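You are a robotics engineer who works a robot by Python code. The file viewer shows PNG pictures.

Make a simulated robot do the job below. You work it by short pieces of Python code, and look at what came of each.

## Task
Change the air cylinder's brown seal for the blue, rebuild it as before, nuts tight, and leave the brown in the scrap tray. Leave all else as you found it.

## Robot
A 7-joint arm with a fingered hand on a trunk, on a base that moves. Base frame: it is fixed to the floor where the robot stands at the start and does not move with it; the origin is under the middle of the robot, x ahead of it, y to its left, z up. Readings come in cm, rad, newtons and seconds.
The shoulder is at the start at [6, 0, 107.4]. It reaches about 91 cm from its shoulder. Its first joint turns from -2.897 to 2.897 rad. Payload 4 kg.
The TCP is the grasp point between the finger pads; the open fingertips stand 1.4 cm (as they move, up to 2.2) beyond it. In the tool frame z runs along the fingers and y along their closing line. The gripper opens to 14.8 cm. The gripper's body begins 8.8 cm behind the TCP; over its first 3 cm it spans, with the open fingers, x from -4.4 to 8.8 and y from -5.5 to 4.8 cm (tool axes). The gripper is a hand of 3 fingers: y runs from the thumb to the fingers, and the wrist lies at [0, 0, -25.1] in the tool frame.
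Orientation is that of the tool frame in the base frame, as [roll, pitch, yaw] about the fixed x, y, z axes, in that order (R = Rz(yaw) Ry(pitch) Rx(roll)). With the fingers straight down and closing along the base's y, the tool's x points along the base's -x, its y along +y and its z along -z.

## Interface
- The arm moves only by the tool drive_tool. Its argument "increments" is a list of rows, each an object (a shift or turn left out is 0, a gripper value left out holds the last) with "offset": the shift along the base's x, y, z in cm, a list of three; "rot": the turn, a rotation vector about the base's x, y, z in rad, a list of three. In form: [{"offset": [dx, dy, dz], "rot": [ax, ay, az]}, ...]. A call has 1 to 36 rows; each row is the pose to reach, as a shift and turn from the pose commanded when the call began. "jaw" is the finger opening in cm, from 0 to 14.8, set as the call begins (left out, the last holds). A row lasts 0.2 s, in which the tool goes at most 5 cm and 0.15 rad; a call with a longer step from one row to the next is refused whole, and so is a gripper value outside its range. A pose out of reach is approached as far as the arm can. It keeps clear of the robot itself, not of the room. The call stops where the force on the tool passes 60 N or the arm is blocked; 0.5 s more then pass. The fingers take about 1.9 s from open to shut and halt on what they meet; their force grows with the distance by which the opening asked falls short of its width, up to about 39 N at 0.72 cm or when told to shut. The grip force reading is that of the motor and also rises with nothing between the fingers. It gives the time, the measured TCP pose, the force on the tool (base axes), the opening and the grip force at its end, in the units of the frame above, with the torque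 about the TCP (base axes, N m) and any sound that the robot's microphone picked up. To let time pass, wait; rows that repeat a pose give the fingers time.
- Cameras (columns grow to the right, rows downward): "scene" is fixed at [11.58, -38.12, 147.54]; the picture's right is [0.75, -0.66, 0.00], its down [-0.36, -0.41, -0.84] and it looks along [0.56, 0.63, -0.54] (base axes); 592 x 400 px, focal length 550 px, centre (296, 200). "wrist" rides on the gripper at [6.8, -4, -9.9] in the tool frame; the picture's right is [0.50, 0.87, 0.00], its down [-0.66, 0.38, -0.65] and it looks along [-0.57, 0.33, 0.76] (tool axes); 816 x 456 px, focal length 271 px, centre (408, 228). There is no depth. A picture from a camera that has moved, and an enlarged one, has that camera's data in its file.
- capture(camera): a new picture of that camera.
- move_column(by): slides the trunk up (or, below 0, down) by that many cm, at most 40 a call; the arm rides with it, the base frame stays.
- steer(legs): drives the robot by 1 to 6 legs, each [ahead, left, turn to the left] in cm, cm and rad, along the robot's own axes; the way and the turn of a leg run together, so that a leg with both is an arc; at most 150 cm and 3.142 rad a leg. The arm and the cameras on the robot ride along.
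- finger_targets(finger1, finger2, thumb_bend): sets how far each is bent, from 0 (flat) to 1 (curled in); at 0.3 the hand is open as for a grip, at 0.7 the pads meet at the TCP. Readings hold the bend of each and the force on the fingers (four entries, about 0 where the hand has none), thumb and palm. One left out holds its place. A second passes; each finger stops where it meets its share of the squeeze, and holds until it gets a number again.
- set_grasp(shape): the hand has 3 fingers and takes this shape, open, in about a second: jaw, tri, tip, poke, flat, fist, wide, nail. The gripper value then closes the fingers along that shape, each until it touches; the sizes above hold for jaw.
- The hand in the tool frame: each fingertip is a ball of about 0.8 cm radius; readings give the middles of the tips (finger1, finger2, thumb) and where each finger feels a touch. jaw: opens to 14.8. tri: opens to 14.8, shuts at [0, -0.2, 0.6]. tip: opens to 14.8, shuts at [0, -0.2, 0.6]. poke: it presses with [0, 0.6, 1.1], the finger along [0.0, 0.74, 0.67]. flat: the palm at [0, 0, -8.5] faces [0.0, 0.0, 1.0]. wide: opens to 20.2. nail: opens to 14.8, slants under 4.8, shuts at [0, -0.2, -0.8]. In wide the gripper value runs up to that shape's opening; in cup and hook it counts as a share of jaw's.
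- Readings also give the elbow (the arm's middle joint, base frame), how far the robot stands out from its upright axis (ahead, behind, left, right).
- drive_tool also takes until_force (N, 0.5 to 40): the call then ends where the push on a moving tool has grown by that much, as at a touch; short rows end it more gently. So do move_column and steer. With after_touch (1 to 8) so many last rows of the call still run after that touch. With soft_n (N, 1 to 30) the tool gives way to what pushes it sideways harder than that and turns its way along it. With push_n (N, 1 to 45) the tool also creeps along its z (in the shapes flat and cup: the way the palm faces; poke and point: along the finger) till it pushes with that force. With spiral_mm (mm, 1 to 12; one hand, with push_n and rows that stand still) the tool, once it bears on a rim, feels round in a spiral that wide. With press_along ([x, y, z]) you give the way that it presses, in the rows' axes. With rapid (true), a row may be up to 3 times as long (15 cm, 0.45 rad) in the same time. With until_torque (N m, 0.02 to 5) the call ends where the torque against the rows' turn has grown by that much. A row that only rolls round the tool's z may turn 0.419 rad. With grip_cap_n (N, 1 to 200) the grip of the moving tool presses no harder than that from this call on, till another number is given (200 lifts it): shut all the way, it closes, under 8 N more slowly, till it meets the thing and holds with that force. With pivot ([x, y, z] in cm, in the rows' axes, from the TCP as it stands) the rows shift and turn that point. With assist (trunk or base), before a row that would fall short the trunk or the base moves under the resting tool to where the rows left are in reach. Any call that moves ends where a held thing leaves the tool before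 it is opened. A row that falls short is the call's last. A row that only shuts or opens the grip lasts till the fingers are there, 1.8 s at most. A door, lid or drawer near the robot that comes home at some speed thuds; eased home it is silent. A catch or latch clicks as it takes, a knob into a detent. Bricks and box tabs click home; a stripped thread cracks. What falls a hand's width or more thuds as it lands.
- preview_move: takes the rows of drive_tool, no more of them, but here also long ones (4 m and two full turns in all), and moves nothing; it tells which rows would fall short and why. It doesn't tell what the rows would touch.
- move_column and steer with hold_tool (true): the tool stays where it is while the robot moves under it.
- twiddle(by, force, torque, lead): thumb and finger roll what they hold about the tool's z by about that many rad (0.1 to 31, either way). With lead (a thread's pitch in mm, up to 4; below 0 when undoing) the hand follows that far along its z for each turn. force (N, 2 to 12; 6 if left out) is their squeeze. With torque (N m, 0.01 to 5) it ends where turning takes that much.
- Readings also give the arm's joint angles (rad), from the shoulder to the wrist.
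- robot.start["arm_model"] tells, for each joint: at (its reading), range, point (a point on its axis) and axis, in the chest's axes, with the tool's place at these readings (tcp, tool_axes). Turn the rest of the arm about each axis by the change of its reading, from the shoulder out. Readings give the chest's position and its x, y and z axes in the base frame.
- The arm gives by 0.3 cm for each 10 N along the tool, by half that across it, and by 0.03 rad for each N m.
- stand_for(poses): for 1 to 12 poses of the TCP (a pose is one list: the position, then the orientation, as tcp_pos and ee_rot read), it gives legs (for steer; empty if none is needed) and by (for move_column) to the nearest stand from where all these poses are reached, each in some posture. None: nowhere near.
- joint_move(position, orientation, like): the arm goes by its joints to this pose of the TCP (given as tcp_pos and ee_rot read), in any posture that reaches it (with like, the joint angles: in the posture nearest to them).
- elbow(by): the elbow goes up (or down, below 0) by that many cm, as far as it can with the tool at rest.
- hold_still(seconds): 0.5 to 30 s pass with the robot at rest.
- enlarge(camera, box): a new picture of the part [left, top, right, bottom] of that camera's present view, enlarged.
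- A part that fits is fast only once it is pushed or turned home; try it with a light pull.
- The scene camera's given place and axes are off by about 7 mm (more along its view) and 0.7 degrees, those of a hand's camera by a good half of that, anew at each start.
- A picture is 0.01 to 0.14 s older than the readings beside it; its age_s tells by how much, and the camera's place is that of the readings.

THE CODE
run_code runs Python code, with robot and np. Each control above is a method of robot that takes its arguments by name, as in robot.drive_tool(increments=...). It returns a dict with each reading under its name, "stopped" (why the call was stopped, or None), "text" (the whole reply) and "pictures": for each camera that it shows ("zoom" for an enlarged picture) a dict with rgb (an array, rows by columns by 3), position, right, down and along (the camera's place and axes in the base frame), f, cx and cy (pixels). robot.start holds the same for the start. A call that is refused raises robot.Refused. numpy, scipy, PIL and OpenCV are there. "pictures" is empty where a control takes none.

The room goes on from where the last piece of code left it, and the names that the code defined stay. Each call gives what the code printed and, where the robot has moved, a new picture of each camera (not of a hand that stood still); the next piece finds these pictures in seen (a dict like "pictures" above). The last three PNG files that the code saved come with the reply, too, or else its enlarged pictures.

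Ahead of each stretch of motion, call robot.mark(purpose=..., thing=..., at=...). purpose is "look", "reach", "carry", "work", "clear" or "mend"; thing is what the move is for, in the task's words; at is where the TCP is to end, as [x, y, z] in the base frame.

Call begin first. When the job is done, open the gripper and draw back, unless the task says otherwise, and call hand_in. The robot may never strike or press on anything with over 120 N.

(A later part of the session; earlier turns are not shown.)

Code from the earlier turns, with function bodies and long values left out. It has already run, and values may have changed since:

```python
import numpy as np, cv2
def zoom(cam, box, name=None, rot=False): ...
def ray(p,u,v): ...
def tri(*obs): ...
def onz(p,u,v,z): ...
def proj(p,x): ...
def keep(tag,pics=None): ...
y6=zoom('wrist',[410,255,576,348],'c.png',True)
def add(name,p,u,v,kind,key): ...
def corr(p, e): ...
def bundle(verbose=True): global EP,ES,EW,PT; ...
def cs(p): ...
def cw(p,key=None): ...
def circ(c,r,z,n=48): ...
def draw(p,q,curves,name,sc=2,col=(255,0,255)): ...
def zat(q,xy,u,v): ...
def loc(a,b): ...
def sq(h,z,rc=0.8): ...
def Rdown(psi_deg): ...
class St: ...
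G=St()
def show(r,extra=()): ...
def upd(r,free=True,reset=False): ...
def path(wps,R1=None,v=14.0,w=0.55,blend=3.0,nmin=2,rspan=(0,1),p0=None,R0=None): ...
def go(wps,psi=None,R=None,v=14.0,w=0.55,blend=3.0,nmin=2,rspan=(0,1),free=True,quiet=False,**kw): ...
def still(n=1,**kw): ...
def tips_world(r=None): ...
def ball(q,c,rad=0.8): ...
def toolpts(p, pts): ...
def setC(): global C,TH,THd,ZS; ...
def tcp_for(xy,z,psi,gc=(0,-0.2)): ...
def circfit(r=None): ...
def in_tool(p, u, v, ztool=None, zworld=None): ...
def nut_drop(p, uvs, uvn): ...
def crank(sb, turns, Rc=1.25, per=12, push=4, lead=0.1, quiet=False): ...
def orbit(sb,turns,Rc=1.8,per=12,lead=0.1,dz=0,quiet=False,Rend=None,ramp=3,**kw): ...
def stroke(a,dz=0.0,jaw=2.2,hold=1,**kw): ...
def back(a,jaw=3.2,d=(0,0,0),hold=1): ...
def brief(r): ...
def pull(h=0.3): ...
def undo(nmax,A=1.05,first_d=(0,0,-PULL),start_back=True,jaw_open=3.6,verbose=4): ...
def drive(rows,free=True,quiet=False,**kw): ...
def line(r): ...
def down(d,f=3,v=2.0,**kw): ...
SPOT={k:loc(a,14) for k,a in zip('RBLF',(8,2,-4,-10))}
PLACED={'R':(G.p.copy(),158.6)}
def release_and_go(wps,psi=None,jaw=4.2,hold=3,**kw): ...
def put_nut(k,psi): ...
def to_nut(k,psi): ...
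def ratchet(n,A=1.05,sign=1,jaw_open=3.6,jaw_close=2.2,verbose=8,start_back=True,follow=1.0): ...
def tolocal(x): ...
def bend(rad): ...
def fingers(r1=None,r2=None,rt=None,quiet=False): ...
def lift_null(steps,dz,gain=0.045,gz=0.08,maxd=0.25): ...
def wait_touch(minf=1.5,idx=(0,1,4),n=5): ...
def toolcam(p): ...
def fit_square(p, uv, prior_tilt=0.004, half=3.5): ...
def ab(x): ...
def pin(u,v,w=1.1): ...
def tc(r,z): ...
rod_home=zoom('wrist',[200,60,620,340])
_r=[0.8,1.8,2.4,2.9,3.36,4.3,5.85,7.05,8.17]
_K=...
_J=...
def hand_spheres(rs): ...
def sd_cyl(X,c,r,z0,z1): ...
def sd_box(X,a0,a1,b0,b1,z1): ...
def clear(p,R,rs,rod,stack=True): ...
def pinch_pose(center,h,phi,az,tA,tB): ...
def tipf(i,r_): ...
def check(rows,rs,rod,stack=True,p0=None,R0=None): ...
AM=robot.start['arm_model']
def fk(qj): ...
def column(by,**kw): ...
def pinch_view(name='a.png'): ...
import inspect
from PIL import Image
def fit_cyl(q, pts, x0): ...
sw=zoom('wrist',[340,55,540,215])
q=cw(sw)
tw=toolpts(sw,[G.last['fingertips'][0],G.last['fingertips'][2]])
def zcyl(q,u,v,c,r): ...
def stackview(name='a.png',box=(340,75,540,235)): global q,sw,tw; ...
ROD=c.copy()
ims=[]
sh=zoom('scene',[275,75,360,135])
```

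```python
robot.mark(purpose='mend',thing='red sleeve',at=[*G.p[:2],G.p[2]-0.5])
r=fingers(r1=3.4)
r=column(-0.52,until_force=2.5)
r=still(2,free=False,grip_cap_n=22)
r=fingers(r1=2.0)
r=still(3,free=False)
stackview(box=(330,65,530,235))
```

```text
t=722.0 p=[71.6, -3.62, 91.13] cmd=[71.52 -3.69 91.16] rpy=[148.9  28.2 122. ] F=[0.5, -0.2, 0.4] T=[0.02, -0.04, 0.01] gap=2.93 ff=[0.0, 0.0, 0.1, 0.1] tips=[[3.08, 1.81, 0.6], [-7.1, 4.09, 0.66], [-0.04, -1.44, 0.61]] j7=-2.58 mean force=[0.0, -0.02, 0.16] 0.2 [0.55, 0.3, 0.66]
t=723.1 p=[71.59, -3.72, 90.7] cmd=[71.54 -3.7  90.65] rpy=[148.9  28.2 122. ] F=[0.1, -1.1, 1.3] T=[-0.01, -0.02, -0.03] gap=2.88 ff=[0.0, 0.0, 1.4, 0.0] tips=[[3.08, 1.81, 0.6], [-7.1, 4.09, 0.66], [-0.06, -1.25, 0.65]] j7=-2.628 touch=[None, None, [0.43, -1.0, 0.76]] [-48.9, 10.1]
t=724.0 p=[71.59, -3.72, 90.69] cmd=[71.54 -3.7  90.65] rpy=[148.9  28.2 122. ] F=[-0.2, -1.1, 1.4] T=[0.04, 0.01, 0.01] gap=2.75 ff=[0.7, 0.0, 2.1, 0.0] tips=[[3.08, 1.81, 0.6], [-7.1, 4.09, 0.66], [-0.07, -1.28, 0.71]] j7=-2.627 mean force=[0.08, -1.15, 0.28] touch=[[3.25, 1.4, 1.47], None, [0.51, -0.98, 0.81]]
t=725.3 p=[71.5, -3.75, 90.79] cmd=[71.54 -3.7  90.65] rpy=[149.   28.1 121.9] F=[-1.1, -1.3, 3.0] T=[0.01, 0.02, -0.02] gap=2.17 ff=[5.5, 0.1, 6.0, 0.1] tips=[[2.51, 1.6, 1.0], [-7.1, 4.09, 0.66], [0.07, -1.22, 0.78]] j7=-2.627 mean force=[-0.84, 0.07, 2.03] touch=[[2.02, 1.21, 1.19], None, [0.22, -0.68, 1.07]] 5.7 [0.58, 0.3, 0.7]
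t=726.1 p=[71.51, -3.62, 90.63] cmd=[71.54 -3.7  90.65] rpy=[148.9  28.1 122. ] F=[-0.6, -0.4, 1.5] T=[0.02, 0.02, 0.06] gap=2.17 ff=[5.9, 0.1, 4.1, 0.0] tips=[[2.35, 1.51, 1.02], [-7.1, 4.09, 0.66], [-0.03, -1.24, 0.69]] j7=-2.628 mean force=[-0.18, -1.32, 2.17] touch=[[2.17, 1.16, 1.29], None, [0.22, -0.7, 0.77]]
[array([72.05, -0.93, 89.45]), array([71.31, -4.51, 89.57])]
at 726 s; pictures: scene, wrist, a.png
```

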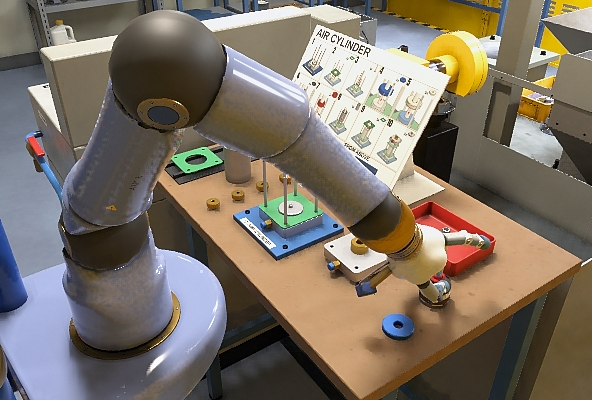

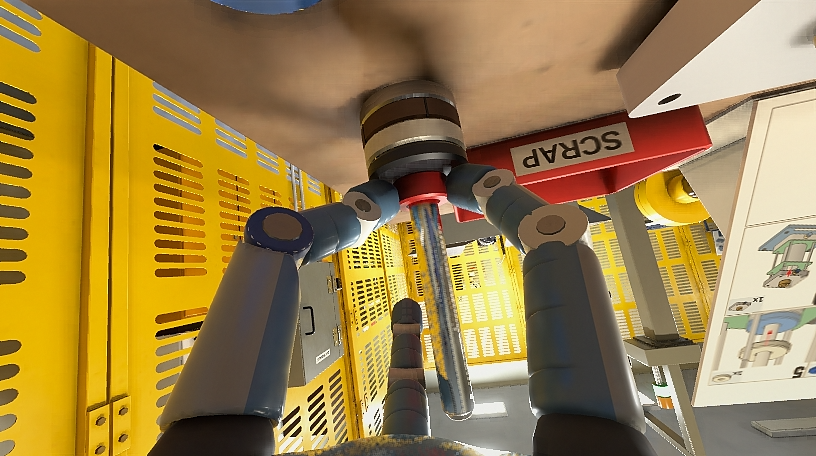

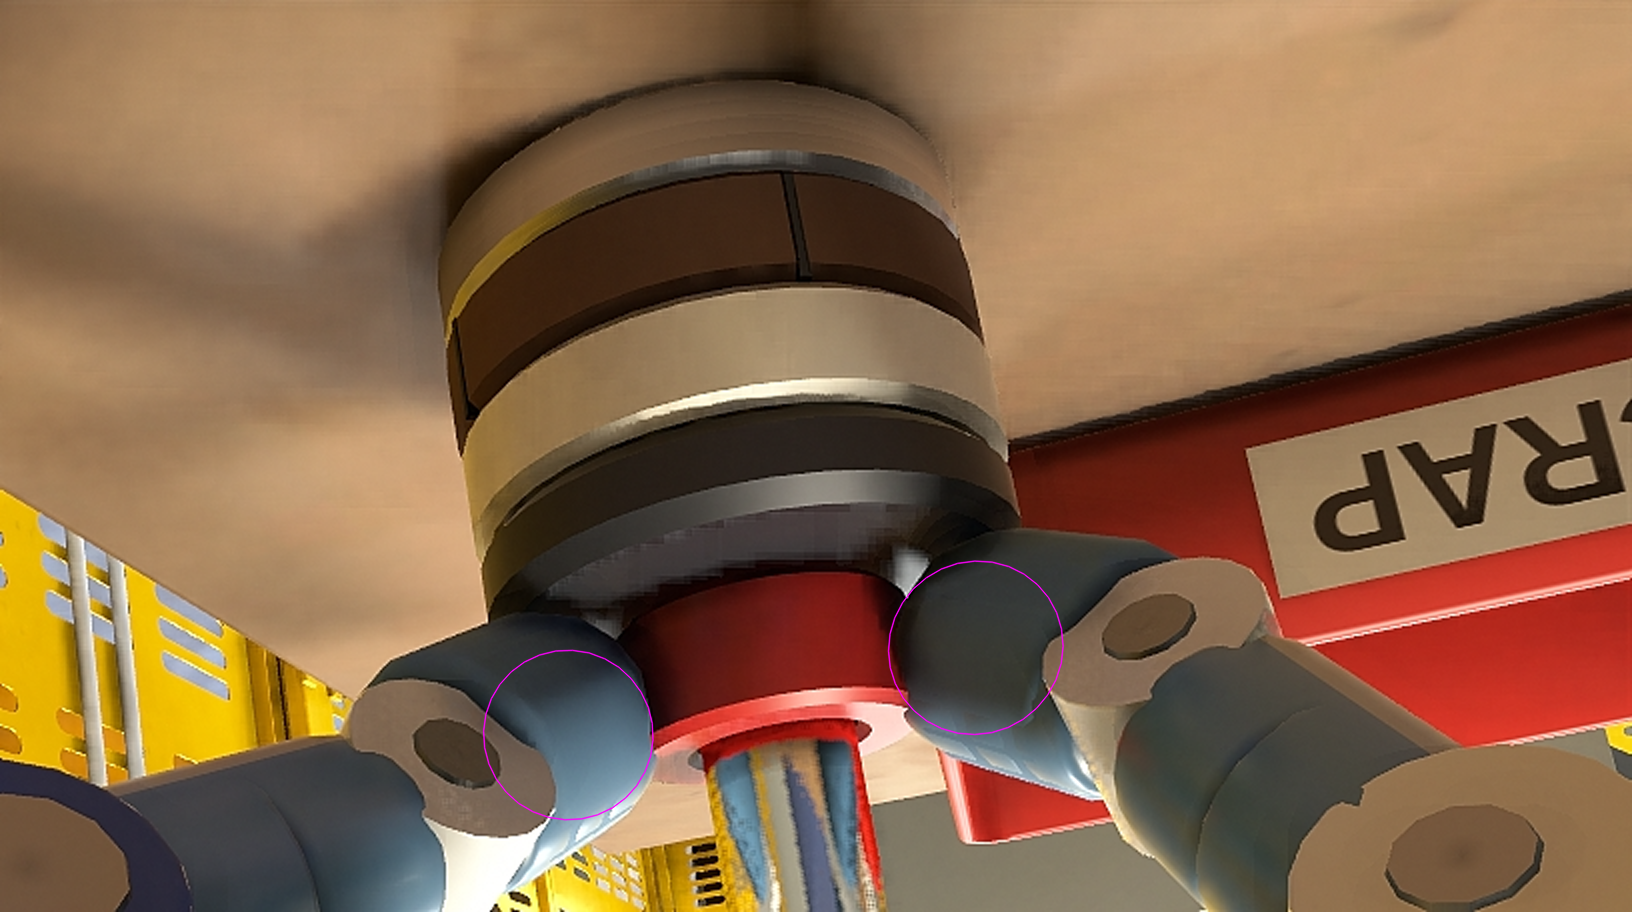

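```python
k=.5
c,f=fit_cyl(q,[(439*k,270*k,2.45),(951*k,185*k,2.45),(452*k,390*k,2.45),(972*k,290*k,2.45),(472*k,510*k,2.45),(997*k,395*k,2.45)],ROD);print(c,f,[t-[*c,0] for t in tw])
robot.mark(purpose='work',thing='red sleeve',at=[*G.p[:2],G.p[2]+0.6])
for i in range(2):
    r=column(0.25,until_force=9)
    r=still(3,free=False)
stackview(box=(330,65,530,235))
```

```text
[72.08 -2.77] [-0.02 -0.    0.02 -0.01 -0.    0.01] [array([-0.03,  1.84, 89.45]), array([-0.77, -1.73, 89.57])]
t=727.1 p=[71.43, -3.66, 90.92] cmd=[71.52 -3.69 90.9 ] rpy=[149.   28.2 121.9] F=[0.1, 0.4, -0.7] T=[-0.01, -0.03, -0.02] gap=2.26 ff=[2.6, 0.0, 1.3, 0.0] tips=[[2.3, 1.25, 1.03], [-7.1, 4.09, 0.66], [0.01, -1.65, 0.58]] j7=-2.623 touch=[[1.78, 0.9, 1.0], None, [0.22, -0.95, 0.81]] [-49.2, 9.8]
t=728.2 p=[71.55, -3.7, 90.76] cmd=[71.52 -3.69 90.9 ] rpy=[149.   28.1 121.9] F=[-0.5, 0.0, -2.5] T=[0.03, 0.05, 0.03] gap=2.11 ff=[4.5, 0.1, 4.2, 0.0] tips=[[2.3, 1.57, 1.08], [-7.1, 4.09, 0.66], [0.0, -1.32, 0.67]] j7=-2.625 mean force=[-0.69, 0.29, -1.03] touch=[[1.78, 1.07, 1.06], None, [0.19, -0.75, 0.87]]
t=729.1 p=[71.61, -3.6, 91.09] cmd=[71.53 -3.68 91.14] rpy=[149.   28.1 122. ] F=[0.4, 2.3, 1.2] T=[0.02, 0.03, 0.05] gap=1.99 ff=[2.1, 0.0, 2.1, 0.0] tips=[[2.26, 1.43, 1.12], [-7.1, 4.09, 0.66], [-0.02, -1.22, 0.45]] j7=-2.573 touch=[[1.86, 0.96, 1.28], None, [0.41, -1.01, 0.97]] [-49.4, 9.6]
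t=730.5 p=[71.57, -3.65, 91.18] cmd=[71.53 -3.68 91.14] rpy=[149.   28.2 122. ] F=[0.7, 2.3, 5.6] T=[0.06, -0.03, 0.03] gap=0.89 ff=[1.0, 0.1, 5.6, 0.0] tips=[[1.64, 0.9, 1.09], [-7.1, 4.09, 0.66], [0.0, -0.71, 0.19]] j7=-2.571 mean force=[-0.61, 0.87, 0.97] touch=[[1.33, 0.48, 1.38], None, [0.47, -0.73, 1.09]]
[array([72.1 , -1.86, 90.06]), array([71.32, -4.09, 90.78])]
at 731 s; pictures: scene, wrist, a.png
```

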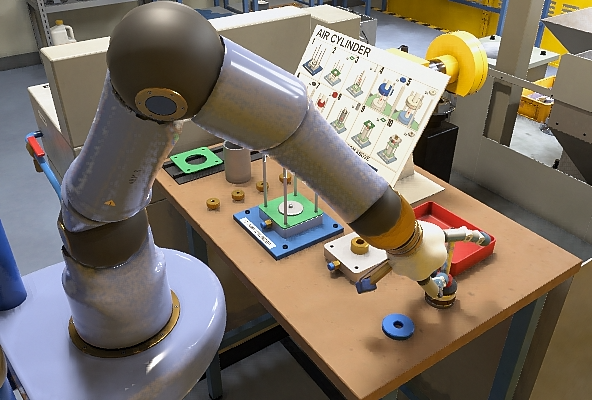

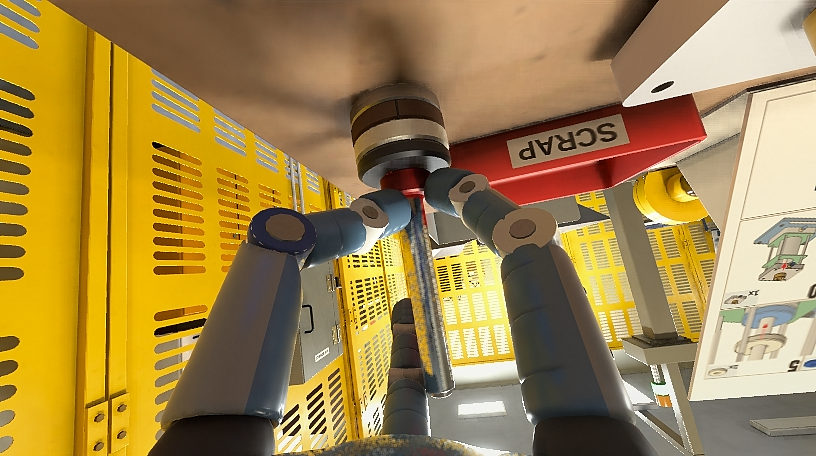

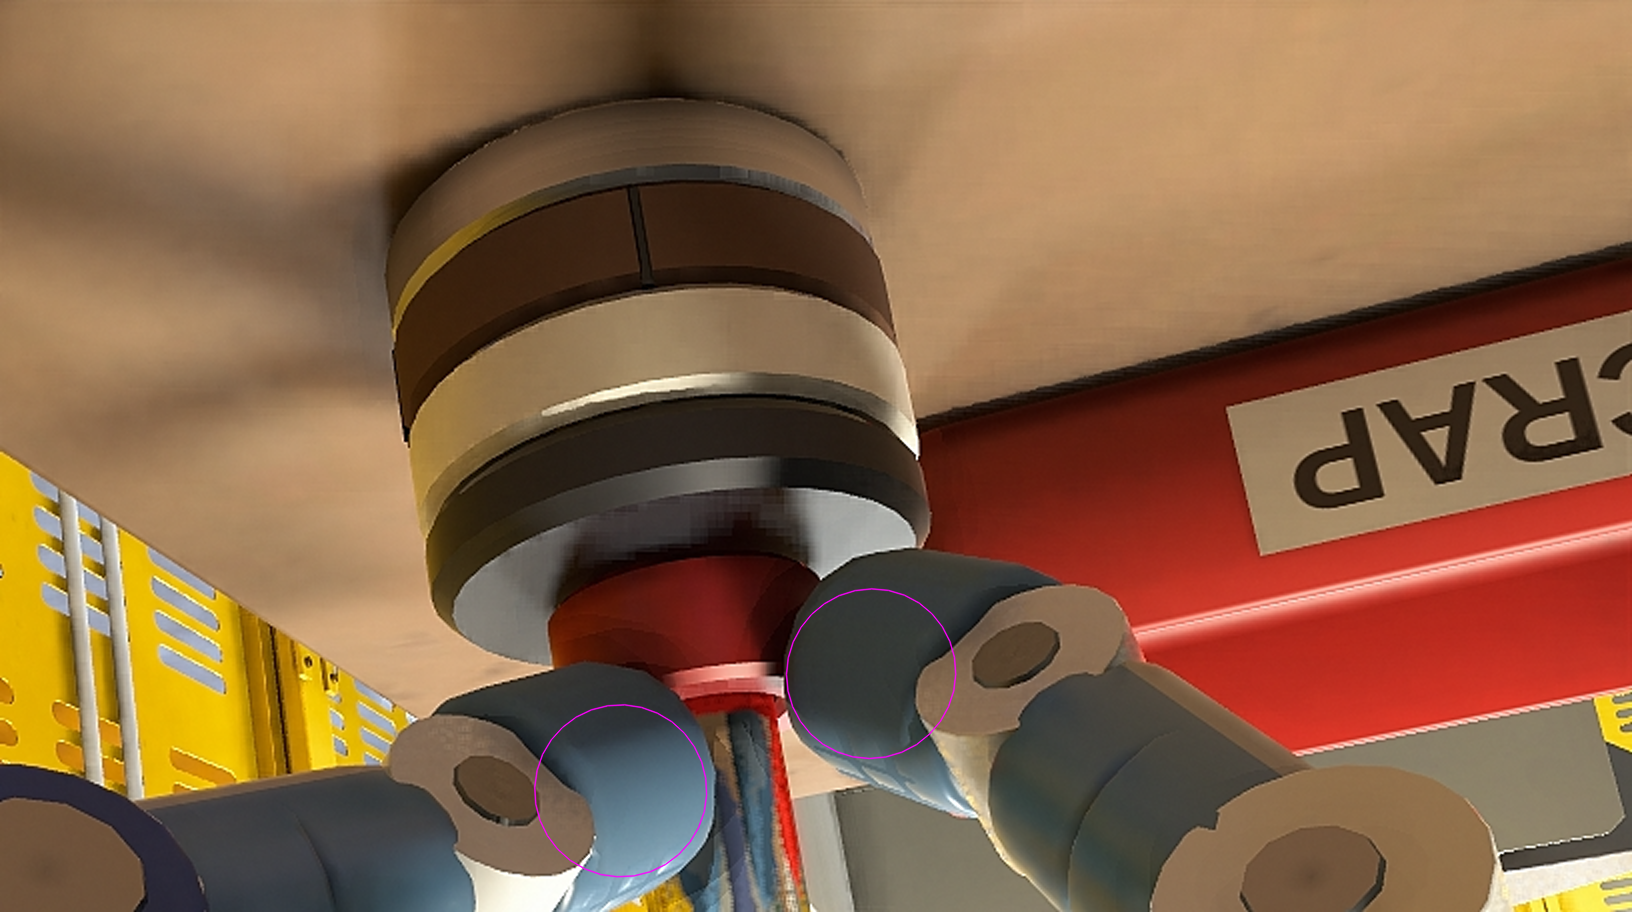

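```python
robot.mark(purpose='mend',thing='red sleeve',at=[*G.p[:2],G.p[2]+0.5])
r=fingers(r1=4.4,rt=1.5)
r=still(2,free=True)
stackview(box=(310,65,510,235))
```

```text
t=731.9 p=[71.6, -3.6, 91.09] cmd=[71.53 -3.68 91.14] rpy=[149.   28.2 122.1] F=[-0.6, 0.0, -0.8] T=[0.0, 0.02, -0.01] gap=3.43 ff=[0.0, 0.1, 1.3, 0.0] tips=[[3.62, 2.11, 1.06], [-7.1, 4.09, 0.66], [-0.02, -1.11, 0.18]] j7=-2.573 mean force=[0.5, 1.14, 3.48] touch=[None, None, [0.32, -1.12, 1.05]] 0.9 [0.51, 0.3, 0.65]
t=733.0 p=[71.64, -3.55, 91.09] cmd=[71.55 -3.66 91.13] rpy=[149.   28.3 122.1] F=[-0.1, 0.2, 0.8] T=[-0.01, 0.03, -0.01] gap=4.02 ff=[0.0, 0.1, 0.1, 0.0] tips=[[3.98, 2.31, 0.77], [-7.1, 4.09, 0.66], [0.01, -1.47, 0.67]] j7=-2.573 mean force=[-0.16, -0.17, 0.06]
[array([71.65,  0.64, 89.7 ]), array([71.17, -4.82, 89.93])]
at 733 s; pictures: scene, wrist, a.png
```

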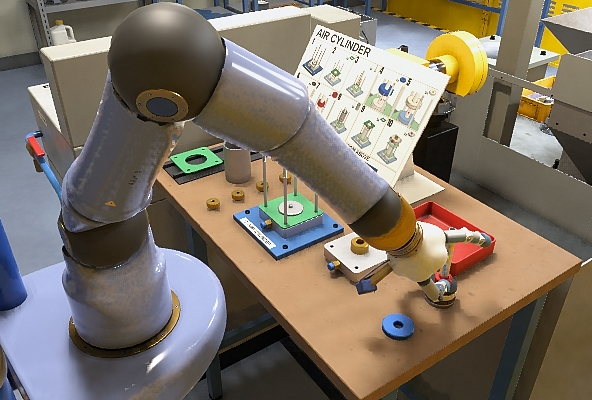

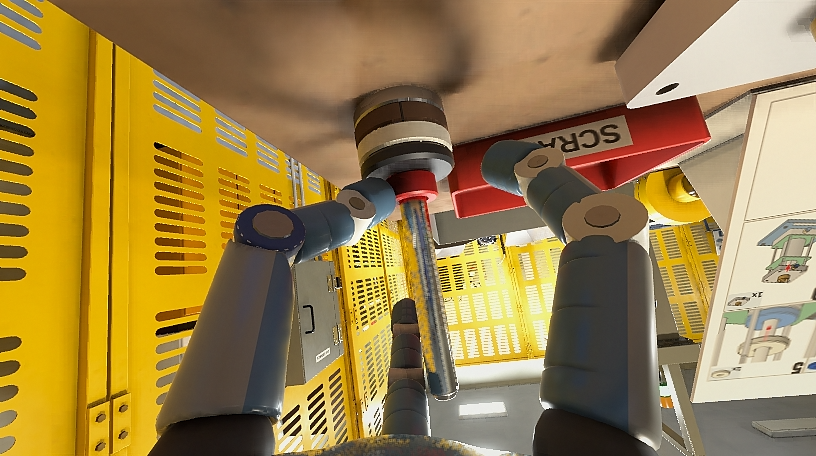

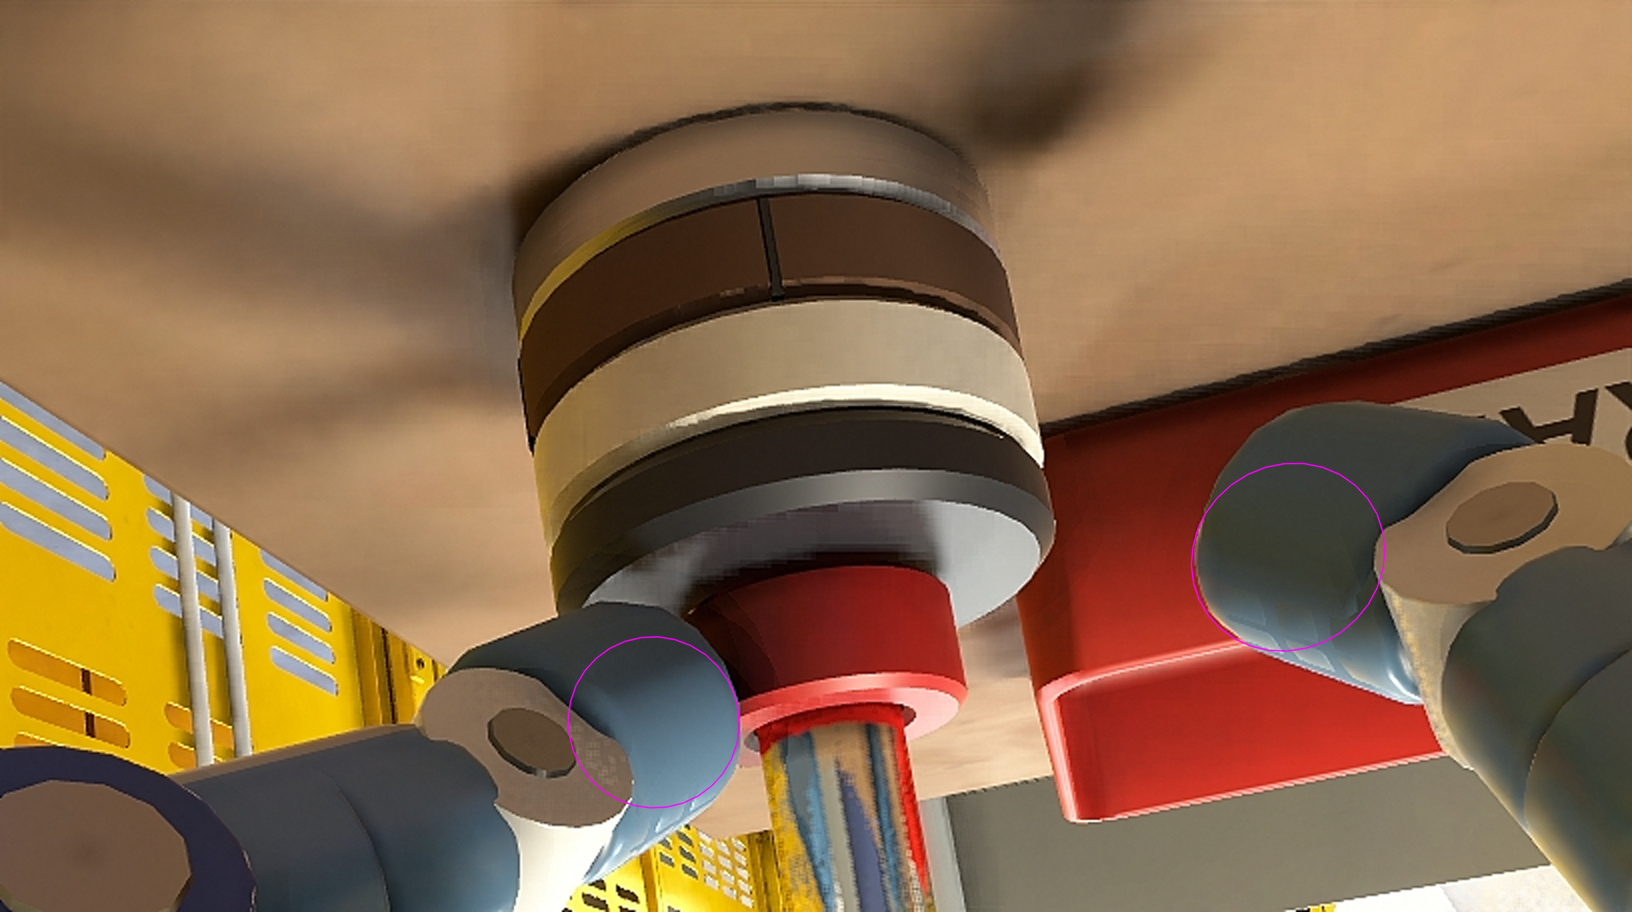

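```python
k=.5
c,f=fit_cyl(q,[(513*k,280*k,2.45),(986*k,195*k,2.45),(524*k,390*k,2.45),(1012*k,310*k,2.45),(541*k,500*k,2.45),(1034*k,400*k,2.45),(957*k,635*k,1.3),(770*k,820*k,.7),(922*k,810*k,.7)],ROD);print(c,f,[t-[*c,0] for t in tw])
ROD=c.copy()
for n,v,r_ in (('table',111,2.45),('brown bot',194,2.45),('cream bot',301,2.45),('black cyl',470,2.4),('red bot',567,1.3),('red cyl',674,1.3)):
    print(n,zcyl(q,850*k,v*k,c,r_))
tA,tB=toolpts(sw,[tipf(0,2.8),tipf(2,1.2)]);print(tA,tB,(tA+tB)/2-[*c,89.68],np.linalg.norm(tA-tB))
print(G.p+G.R.apply(tipf(0,2.8)),G.p+G.R.apply(tipf(2,1.2)))
```

```text
[72.8  -3.62] [-0.03 -0.04  0.02 -0.01  0.    0.03  0.04  0.03  0.01] [array([-1.15,  4.26, 89.7 ]), array([-1.63, -1.2 , 89.93])]
table 85.11
brown bot 85.92
cream bot 86.92
black cyl 88.4
red bot 88.81
red cyl 89.79
[71.72 -1.11 90.15] [71.29 -4.64 90.11] [-1.29  0.75  0.45] 3.555331722433412
[71.65 -0.96 90.17] [71.22 -4.49 90.14]
at 733 s; pictures: none, as the robot has not moved
```

```python
p0=G.p.copy()
robot.mark(purpose='mend',thing='red sleeve',at=list(p0+[1.29,-0.85,-0.53]))
r=go([p0+[0.2,-0.9,0],p0+[1.29,-1.2,-0.1]],v=3,blend=0.5)
r=fingers(r1=3.9,rt=1.2)
r=go([p0+[1.29,-0.88,-0.53]],v=2)
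r=still(2)
stackview(box=(330,65,530,235))
```

```text
t=734.2 p=[72.77, -4.94, 91.06] cmd=[72.83 -4.87 91.04] rpy=[148.9  28.1 122. ] F=[0.0, -0.2, -0.4] T=[0.0, 0.0, -0.01] gap=3.94 ff=[0.0, 0.0, 0.1, 0.1] tips=[[3.87, 2.27, 0.52], [-7.1, 4.09, 0.66], [0.01, -1.47, 0.67]] j7=-2.557
t=735.1 p=[72.75, -4.94, 91.08] cmd=[72.83 -4.87 91.04] rpy=[149.   28.1 121.9] F=[0.5, 0.4, 0.5] T=[-0.01, 0.0, 0.0] gap=3.34 ff=[0.0, 0.0, 0.0, 0.1] tips=[[3.38, 2.01, 0.57], [-7.1, 4.09, 0.66], [0.03, -1.33, 0.67]] j7=-2.557 mean force=[-0.11, 0.02, -0.16] 0.0 [0.53, 0.3, 0.66]
t=735.7 p=[72.95, -4.58, 90.56] cmd=[72.86 -4.54 90.6 ] rpy=[149.   28.1 121.9] F=[0.3, -0.1, 0.3] T=[-0.03, 0.02, -0.01] gap=3.34 ff=[0.0, 0.0, 0.3, 0.0] tips=[[3.38, 2.01, 0.57], [-7.1, 4.09, 0.66], [0.03, -1.33, 0.67]] j7=-2.56
t=736.2 p=[72.92, -4.58, 90.55] cmd=[72.87 -4.55 90.59] rpy=[149.   28.1 121.9] F=[-0.1, -1.0, 0.5] T=[-0.01, 0.0, 0.02] gap=3.34 ff=[0.0, 0.0, 0.3, 0.0] tips=[[3.38, 2.01, 0.57], [-7.1, 4.09, 0.66], [0.03, -1.33, 0.67]] j7=-2.56 mean force=[0.31, 0.06, 0.44]
[array([72.88, -0.77, 89.45]), array([72.52, -5.49, 89.43])]
at 736 s; pictures: scene, wrist, a.png
```

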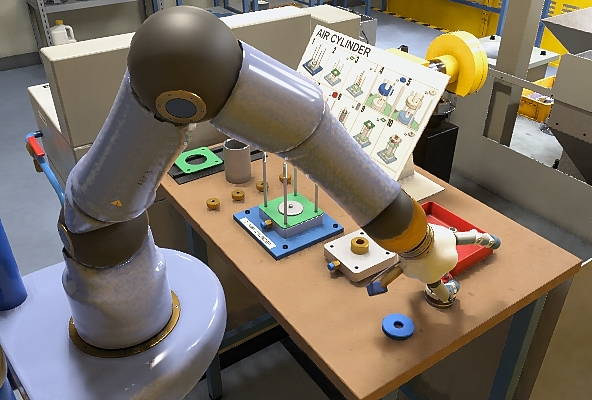

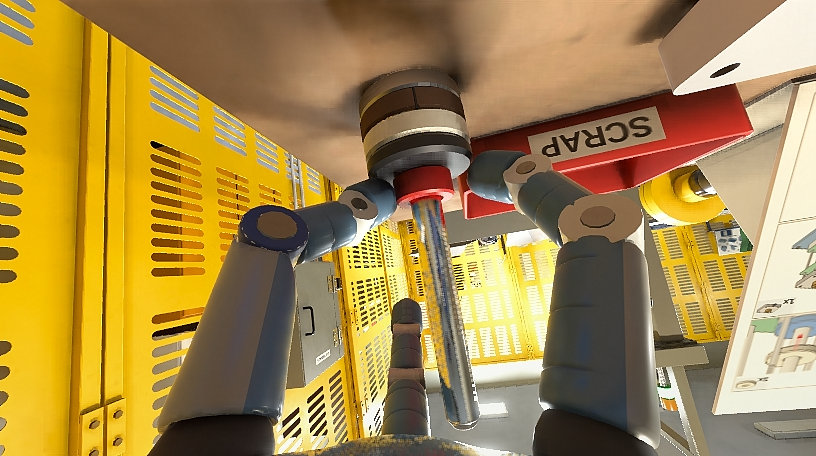

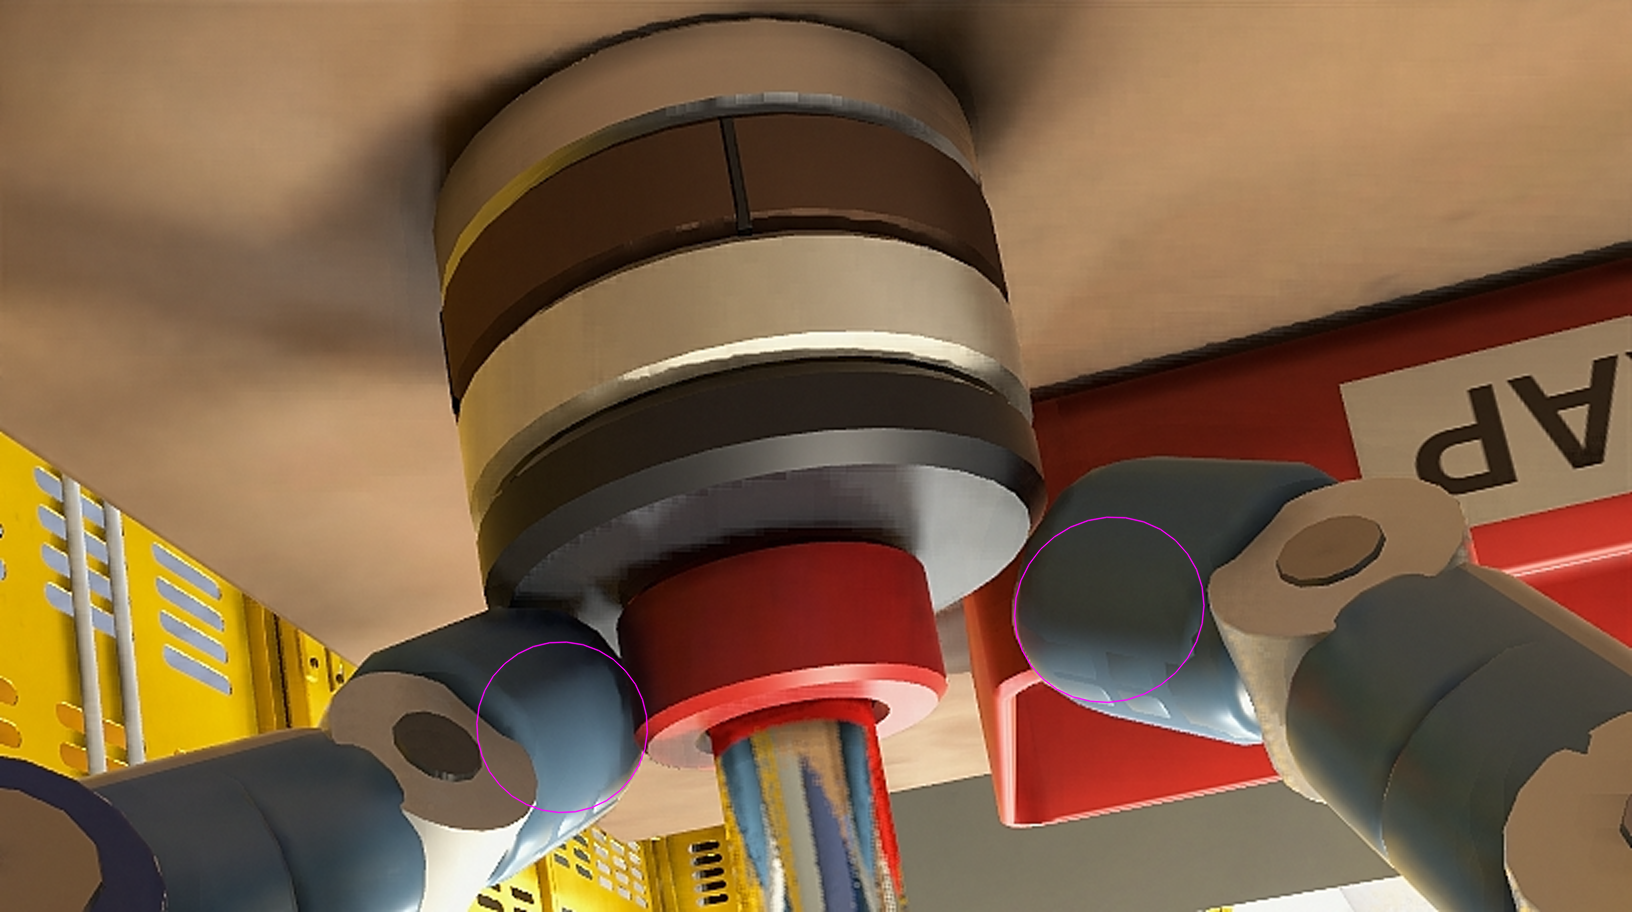

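```python
k=.5
c,f=fit_cyl(q,[(434*k,230*k,2.45),(970*k,125*k,2.45),(446*k,350*k,2.45),(994*k,240*k,2.45),(467*k,470*k,2.45),(1022*k,355*k,2.45),(623*k,660*k,1.3),(936*k,620*k,1.3)],ROD);print(c,f)
ROD=c.copy()
tA,tB=toolpts(sw,[tipf(0,2.8),tipf(2,1.33)]);print(tA-[*c,0],tB-[*c,0])
for n,v,r_ in (('table',19,2.45),('black cyl',430,2.4),('red bot',542,1.3),('red cyl',665,1.3)):
    print(n,zcyl(q,830*k,v*k,c,r_))
u=(tA-tB)[:2];u/=np.linalg.norm(u);n_=np.array([u[1],-u[0]]);off=(c-tB[:2])@n_;print('off line',off)
r=go([G.p+[*(n_*off+u*0.1),0.03]],v=2,free=False)
r=fingers(r1=2.55)
r=still(4,free=False)
stackview(box=(330,65,530,235))
```

```text
[72.7  -3.48] [-0.03 -0.01  0.01 -0.02 -0.02  0.01  0.05  0.04]
[ 0.28  1.59 89.6 ] [-0.21 -2.03 89.5 ]
table 85.05
black cyl 88.35
red bot 88.74
red cyl 89.74
off line -0.064060435503445
t=736.9 p=[72.78, -4.49, 90.62] cmd=[72.82 -4.44 90.62] rpy=[149.   28.1 121.9] F=[-1.5, -0.6, 0.2] T=[-0.07, 0.01, -0.04] gap=3.3 ff=[0.0, 0.1, 1.4, 0.1] tips=[[3.38, 2.01, 0.57], [-7.1, 4.09, 0.66], [0.03, -1.33, 0.67]] j7=-2.559 touch=[None, None, [0.4, -1.15, 0.97]]
t=738.2 p=[72.86, -4.21, 90.76] cmd=[72.82 -4.44 90.62] rpy=[149.1  28.2 122. ] F=[-0.2, 1.6, 2.5] T=[-0.03, 0.02, -0.01] gap=2.2 ff=[6.5, 0.0, 7.5, 0.1] tips=[[2.32, 1.48, 0.62], [-7.1, 4.09, 0.66], [0.03, -1.33, 0.67]] j7=-2.559 mean force=[-0.29, -0.14, 1.27] touch=[[2.14, 0.87, 0.55], None, [0.25, -1.17, 1.03]] 6.8 [0.59, 0.3, 0.67]
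t=739.1 p=[72.86, -4.23, 90.77] cmd=[72.82 -4.44 90.62] rpy=[149.   28.3 122. ] F=[0.0, 1.1, 1.7] T=[-0.06, -0.03, -0.01] gap=2.19 ff=[6.9, 0.0, 8.2, 0.1] tips=[[2.26, 1.42, 0.63], [-7.1, 4.09, 0.66], [0.03, -1.33, 0.67]] j7=-2.559 mean force=[0.37, 1.44, 2.24] touch=[[1.92, 0.95, 0.64], None, [0.29, -1.18, 1.08]]
[array([72.99, -1.81, 89.75]), array([72.41, -5.3 , 89.53])]
at 739 s; pictures: scene, wrist, a.png
```

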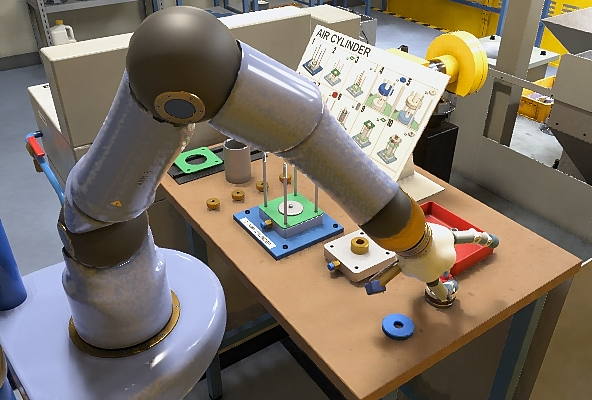

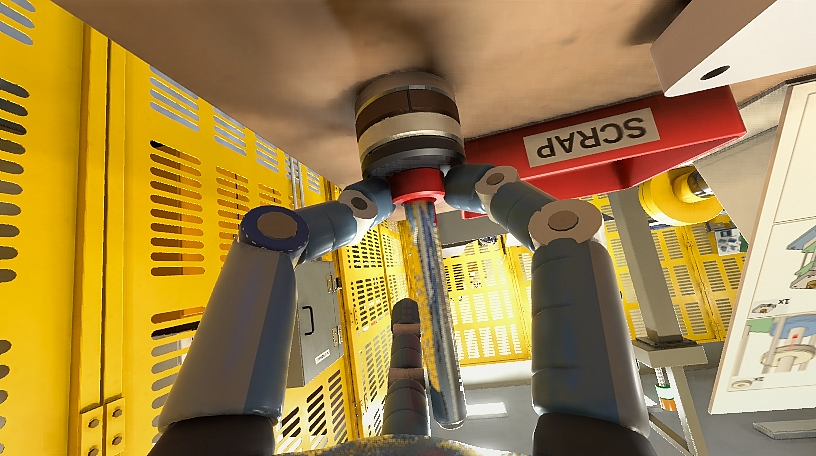

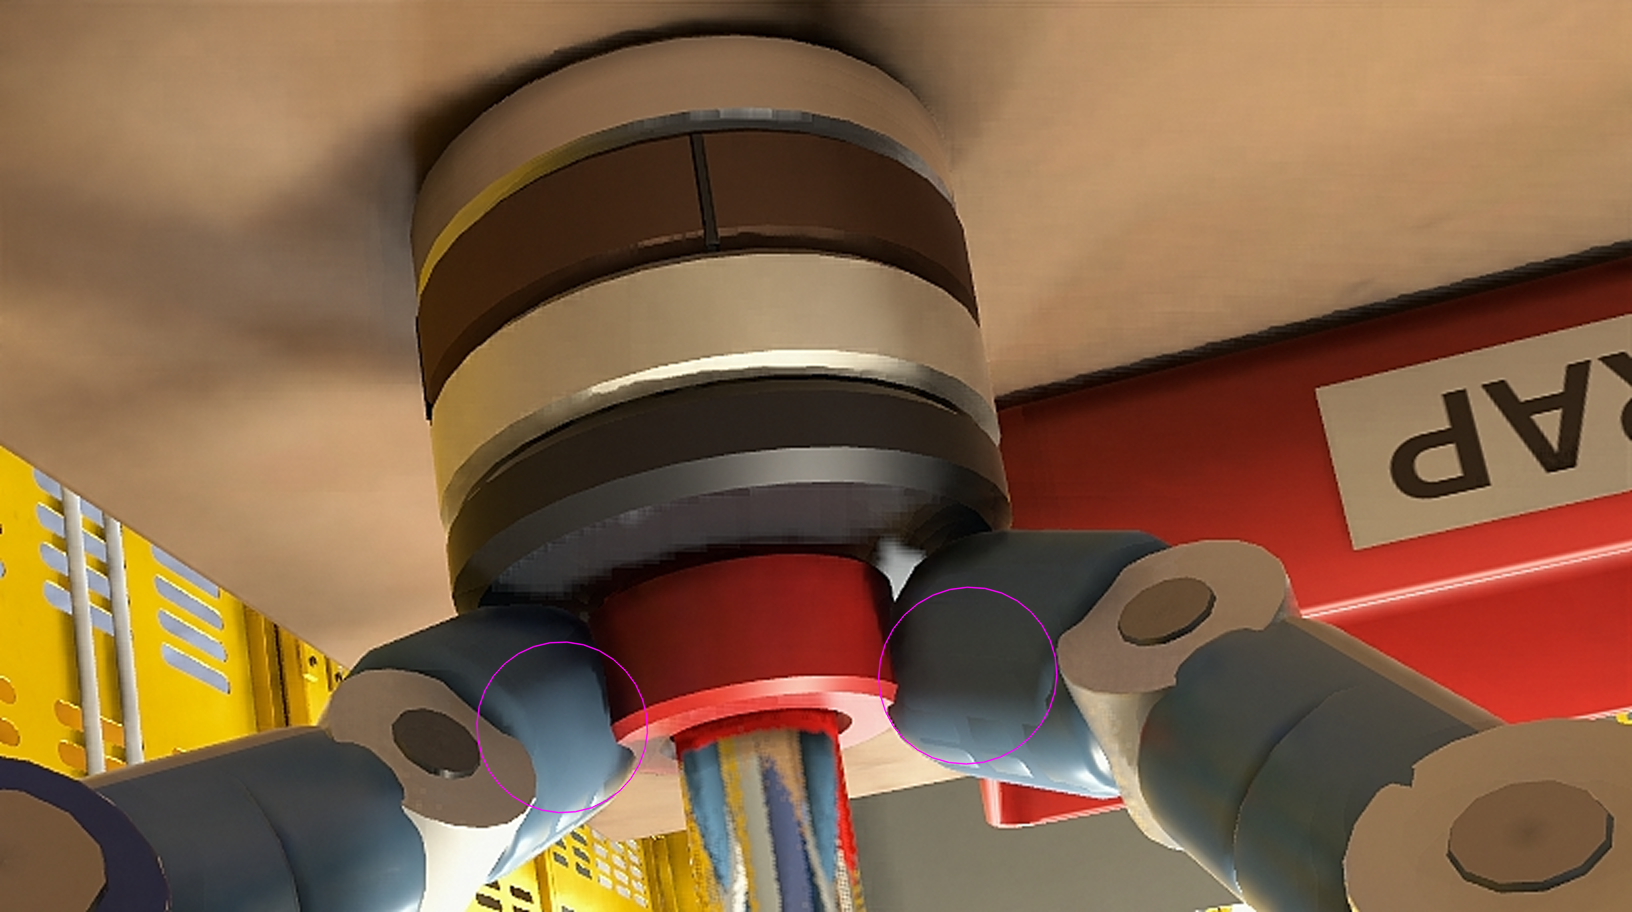

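```python
robot.mark(purpose='work',thing='red sleeve',at=[*G.p[:2],G.p[2]+0.6])
def lr(r): return f"z={r['tcp_pos'][2]} F={r.get('mean force',r['ft_force'])} ff={[r['finger forces'][i] for i in (0,4)]} tips={r['fingertips'][0]},{r['fingertips'][2]} touch={r.get('touch')} {r['stopped'] or ''} {r.get('sound','')}"
for i in range(3):
    r=robot.move_column(by=0.17);G.p=G.p+[0,0,0.17];print('  ',lr(r))
    if r['stopped']: break
    r=robot.hold_still(seconds=0.5);G.last=r;print(lr(r))
stackview(box=(330,65,530,235))
```

```text
z=90.84 F=[0.6, 0.9, -0.2] ff=[5.7, 6.0] tips=[2.36, 1.35, 0.66],[-0.01, -1.54, 0.69] touch=[[1.97, 0.76, 0.51], None, [0.33, -1.32, 0.81]]  
z=90.85 F=[0.27, 0.38, -0.38] ff=[5.6, 6.2] tips=[2.36, 1.35, 0.66],[-0.05, -1.59, 0.66] touch=[[1.95, 0.81, 0.48], None, [0.29, -1.39, 0.97]]  
   z=90.93 F=[-0.6, 0.5, -2.2] ff=[5.1, 4.6] tips=[2.32, 1.22, 0.64],[-0.05, -1.59, 0.66] touch=[[1.92, 0.65, 0.49], [-4.0, 3.19, -6.2], [0.22, -1.12, 0.75]]  
z=90.94 F=[-0.27, 0.65, -3.07] ff=[5.0, 4.6] tips=[2.39, 1.25, 0.61],[0.04, -1.78, 0.74] touch=[[1.95, 0.75, 0.43], [-4.02, 3.29, -6.19], [0.27, -1.25, 0.81]]  
   z=91.05 F=[-0.2, -1.6, -0.1] ff=[1.9, 2.3] tips=[1.89, 1.25, 0.57],[0.04, -1.78, 0.74] touch=[[1.99, 0.58, 0.88], None, [0.27, -1.31, 0.85]]  
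z=91.25 F=[-0.16, -0.35, 0.04] ff=[1.2, 0.0] tips=[2.69, 1.51, 0.72],[0.05, -1.46, 0.65] touch=[[2.43, 0.89, 0.81], None, None]  
[array([73.05, -1.31, 90.08]), array([72.47, -5.25, 90.03])]
at 743 s; pictures: scene, wrist, a.png
```

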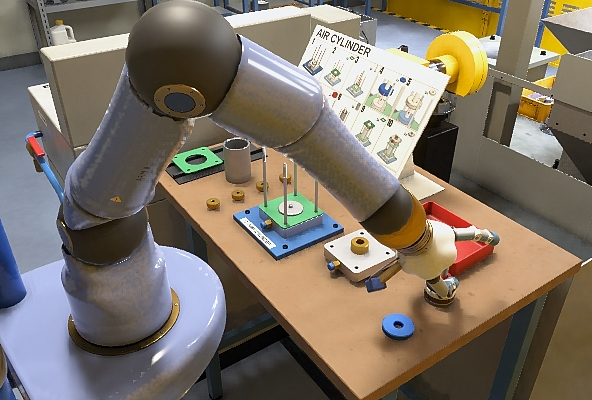

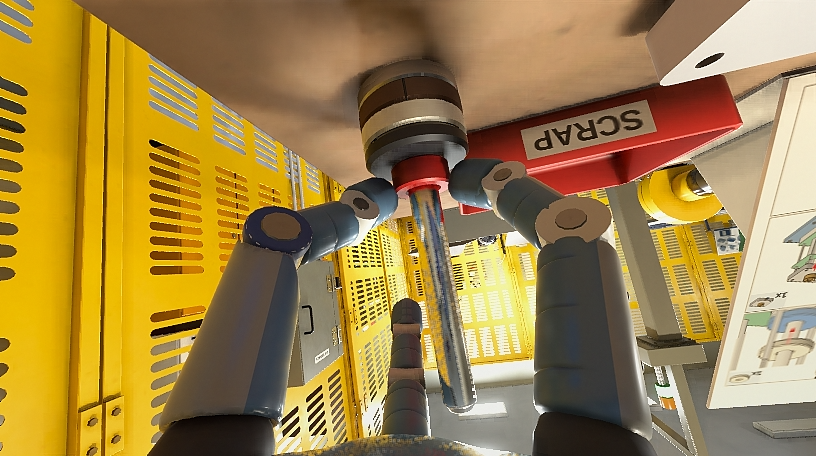

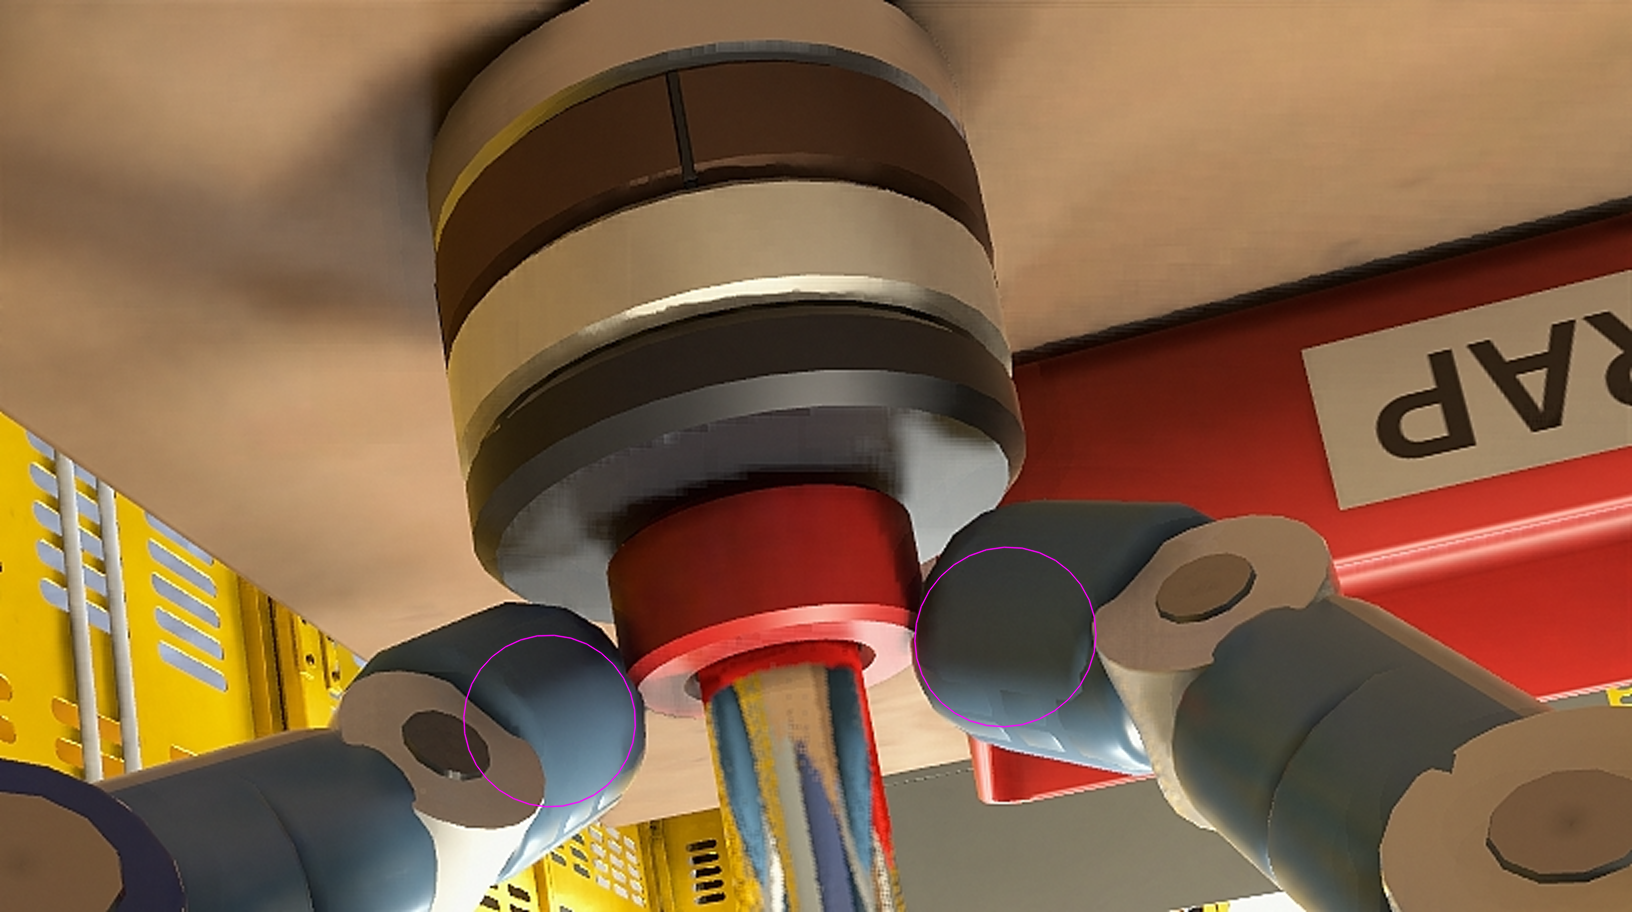

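```python
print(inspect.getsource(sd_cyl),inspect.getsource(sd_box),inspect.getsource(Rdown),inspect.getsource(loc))
print(_r,_K,_J)
print(AM)
print(PLACED,SPOT)
k=.5
c,f=fit_cyl(q,[(428*k,185*k,2.45),(958*k,85*k,2.45),(440*k,300*k,2.45),(983*k,195*k,2.45),(456*k,420*k,2.45),(1005*k,315*k,2.45),(612*k,610*k,1.3),(918*k,570*k,1.3)],ROD);print(c,f)
ROD=c.copy()
```

```text
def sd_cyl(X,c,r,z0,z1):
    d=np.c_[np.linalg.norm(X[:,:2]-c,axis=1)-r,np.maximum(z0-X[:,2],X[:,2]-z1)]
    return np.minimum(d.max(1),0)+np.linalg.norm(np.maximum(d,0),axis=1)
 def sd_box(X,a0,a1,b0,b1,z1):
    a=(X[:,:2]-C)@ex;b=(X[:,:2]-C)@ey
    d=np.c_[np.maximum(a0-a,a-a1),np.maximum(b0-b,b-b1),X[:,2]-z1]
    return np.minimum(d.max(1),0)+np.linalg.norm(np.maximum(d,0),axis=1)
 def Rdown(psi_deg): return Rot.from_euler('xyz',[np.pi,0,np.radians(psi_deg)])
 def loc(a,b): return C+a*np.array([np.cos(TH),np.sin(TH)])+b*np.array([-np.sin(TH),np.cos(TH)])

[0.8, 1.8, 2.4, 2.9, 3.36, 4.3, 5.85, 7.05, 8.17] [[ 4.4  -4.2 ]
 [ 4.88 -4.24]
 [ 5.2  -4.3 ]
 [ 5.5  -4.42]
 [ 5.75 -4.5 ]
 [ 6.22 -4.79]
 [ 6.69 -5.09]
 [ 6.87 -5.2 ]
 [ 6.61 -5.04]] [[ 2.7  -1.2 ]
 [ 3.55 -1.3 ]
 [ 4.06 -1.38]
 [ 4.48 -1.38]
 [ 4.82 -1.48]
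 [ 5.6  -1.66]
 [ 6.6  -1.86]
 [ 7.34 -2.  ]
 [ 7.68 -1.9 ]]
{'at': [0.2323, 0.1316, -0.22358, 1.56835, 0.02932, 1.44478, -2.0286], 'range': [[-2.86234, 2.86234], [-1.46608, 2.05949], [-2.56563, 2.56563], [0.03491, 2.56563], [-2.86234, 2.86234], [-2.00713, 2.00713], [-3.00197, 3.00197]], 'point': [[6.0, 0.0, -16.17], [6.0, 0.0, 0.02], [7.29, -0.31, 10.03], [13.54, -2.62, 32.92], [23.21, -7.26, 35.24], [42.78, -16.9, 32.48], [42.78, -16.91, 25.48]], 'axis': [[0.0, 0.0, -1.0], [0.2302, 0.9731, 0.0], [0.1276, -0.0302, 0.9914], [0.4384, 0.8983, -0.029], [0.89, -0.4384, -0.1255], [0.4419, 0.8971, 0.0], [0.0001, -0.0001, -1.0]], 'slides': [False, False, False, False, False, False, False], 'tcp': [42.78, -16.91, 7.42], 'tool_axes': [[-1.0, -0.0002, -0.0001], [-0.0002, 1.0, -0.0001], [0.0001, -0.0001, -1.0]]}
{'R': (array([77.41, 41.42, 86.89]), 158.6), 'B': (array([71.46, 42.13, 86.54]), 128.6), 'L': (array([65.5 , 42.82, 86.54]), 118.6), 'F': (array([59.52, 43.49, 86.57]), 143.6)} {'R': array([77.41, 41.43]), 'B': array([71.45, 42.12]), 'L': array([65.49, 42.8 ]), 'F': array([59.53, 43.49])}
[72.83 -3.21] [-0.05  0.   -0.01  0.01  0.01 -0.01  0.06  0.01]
at 743 s; pictures: none, as the robot has not moved
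```

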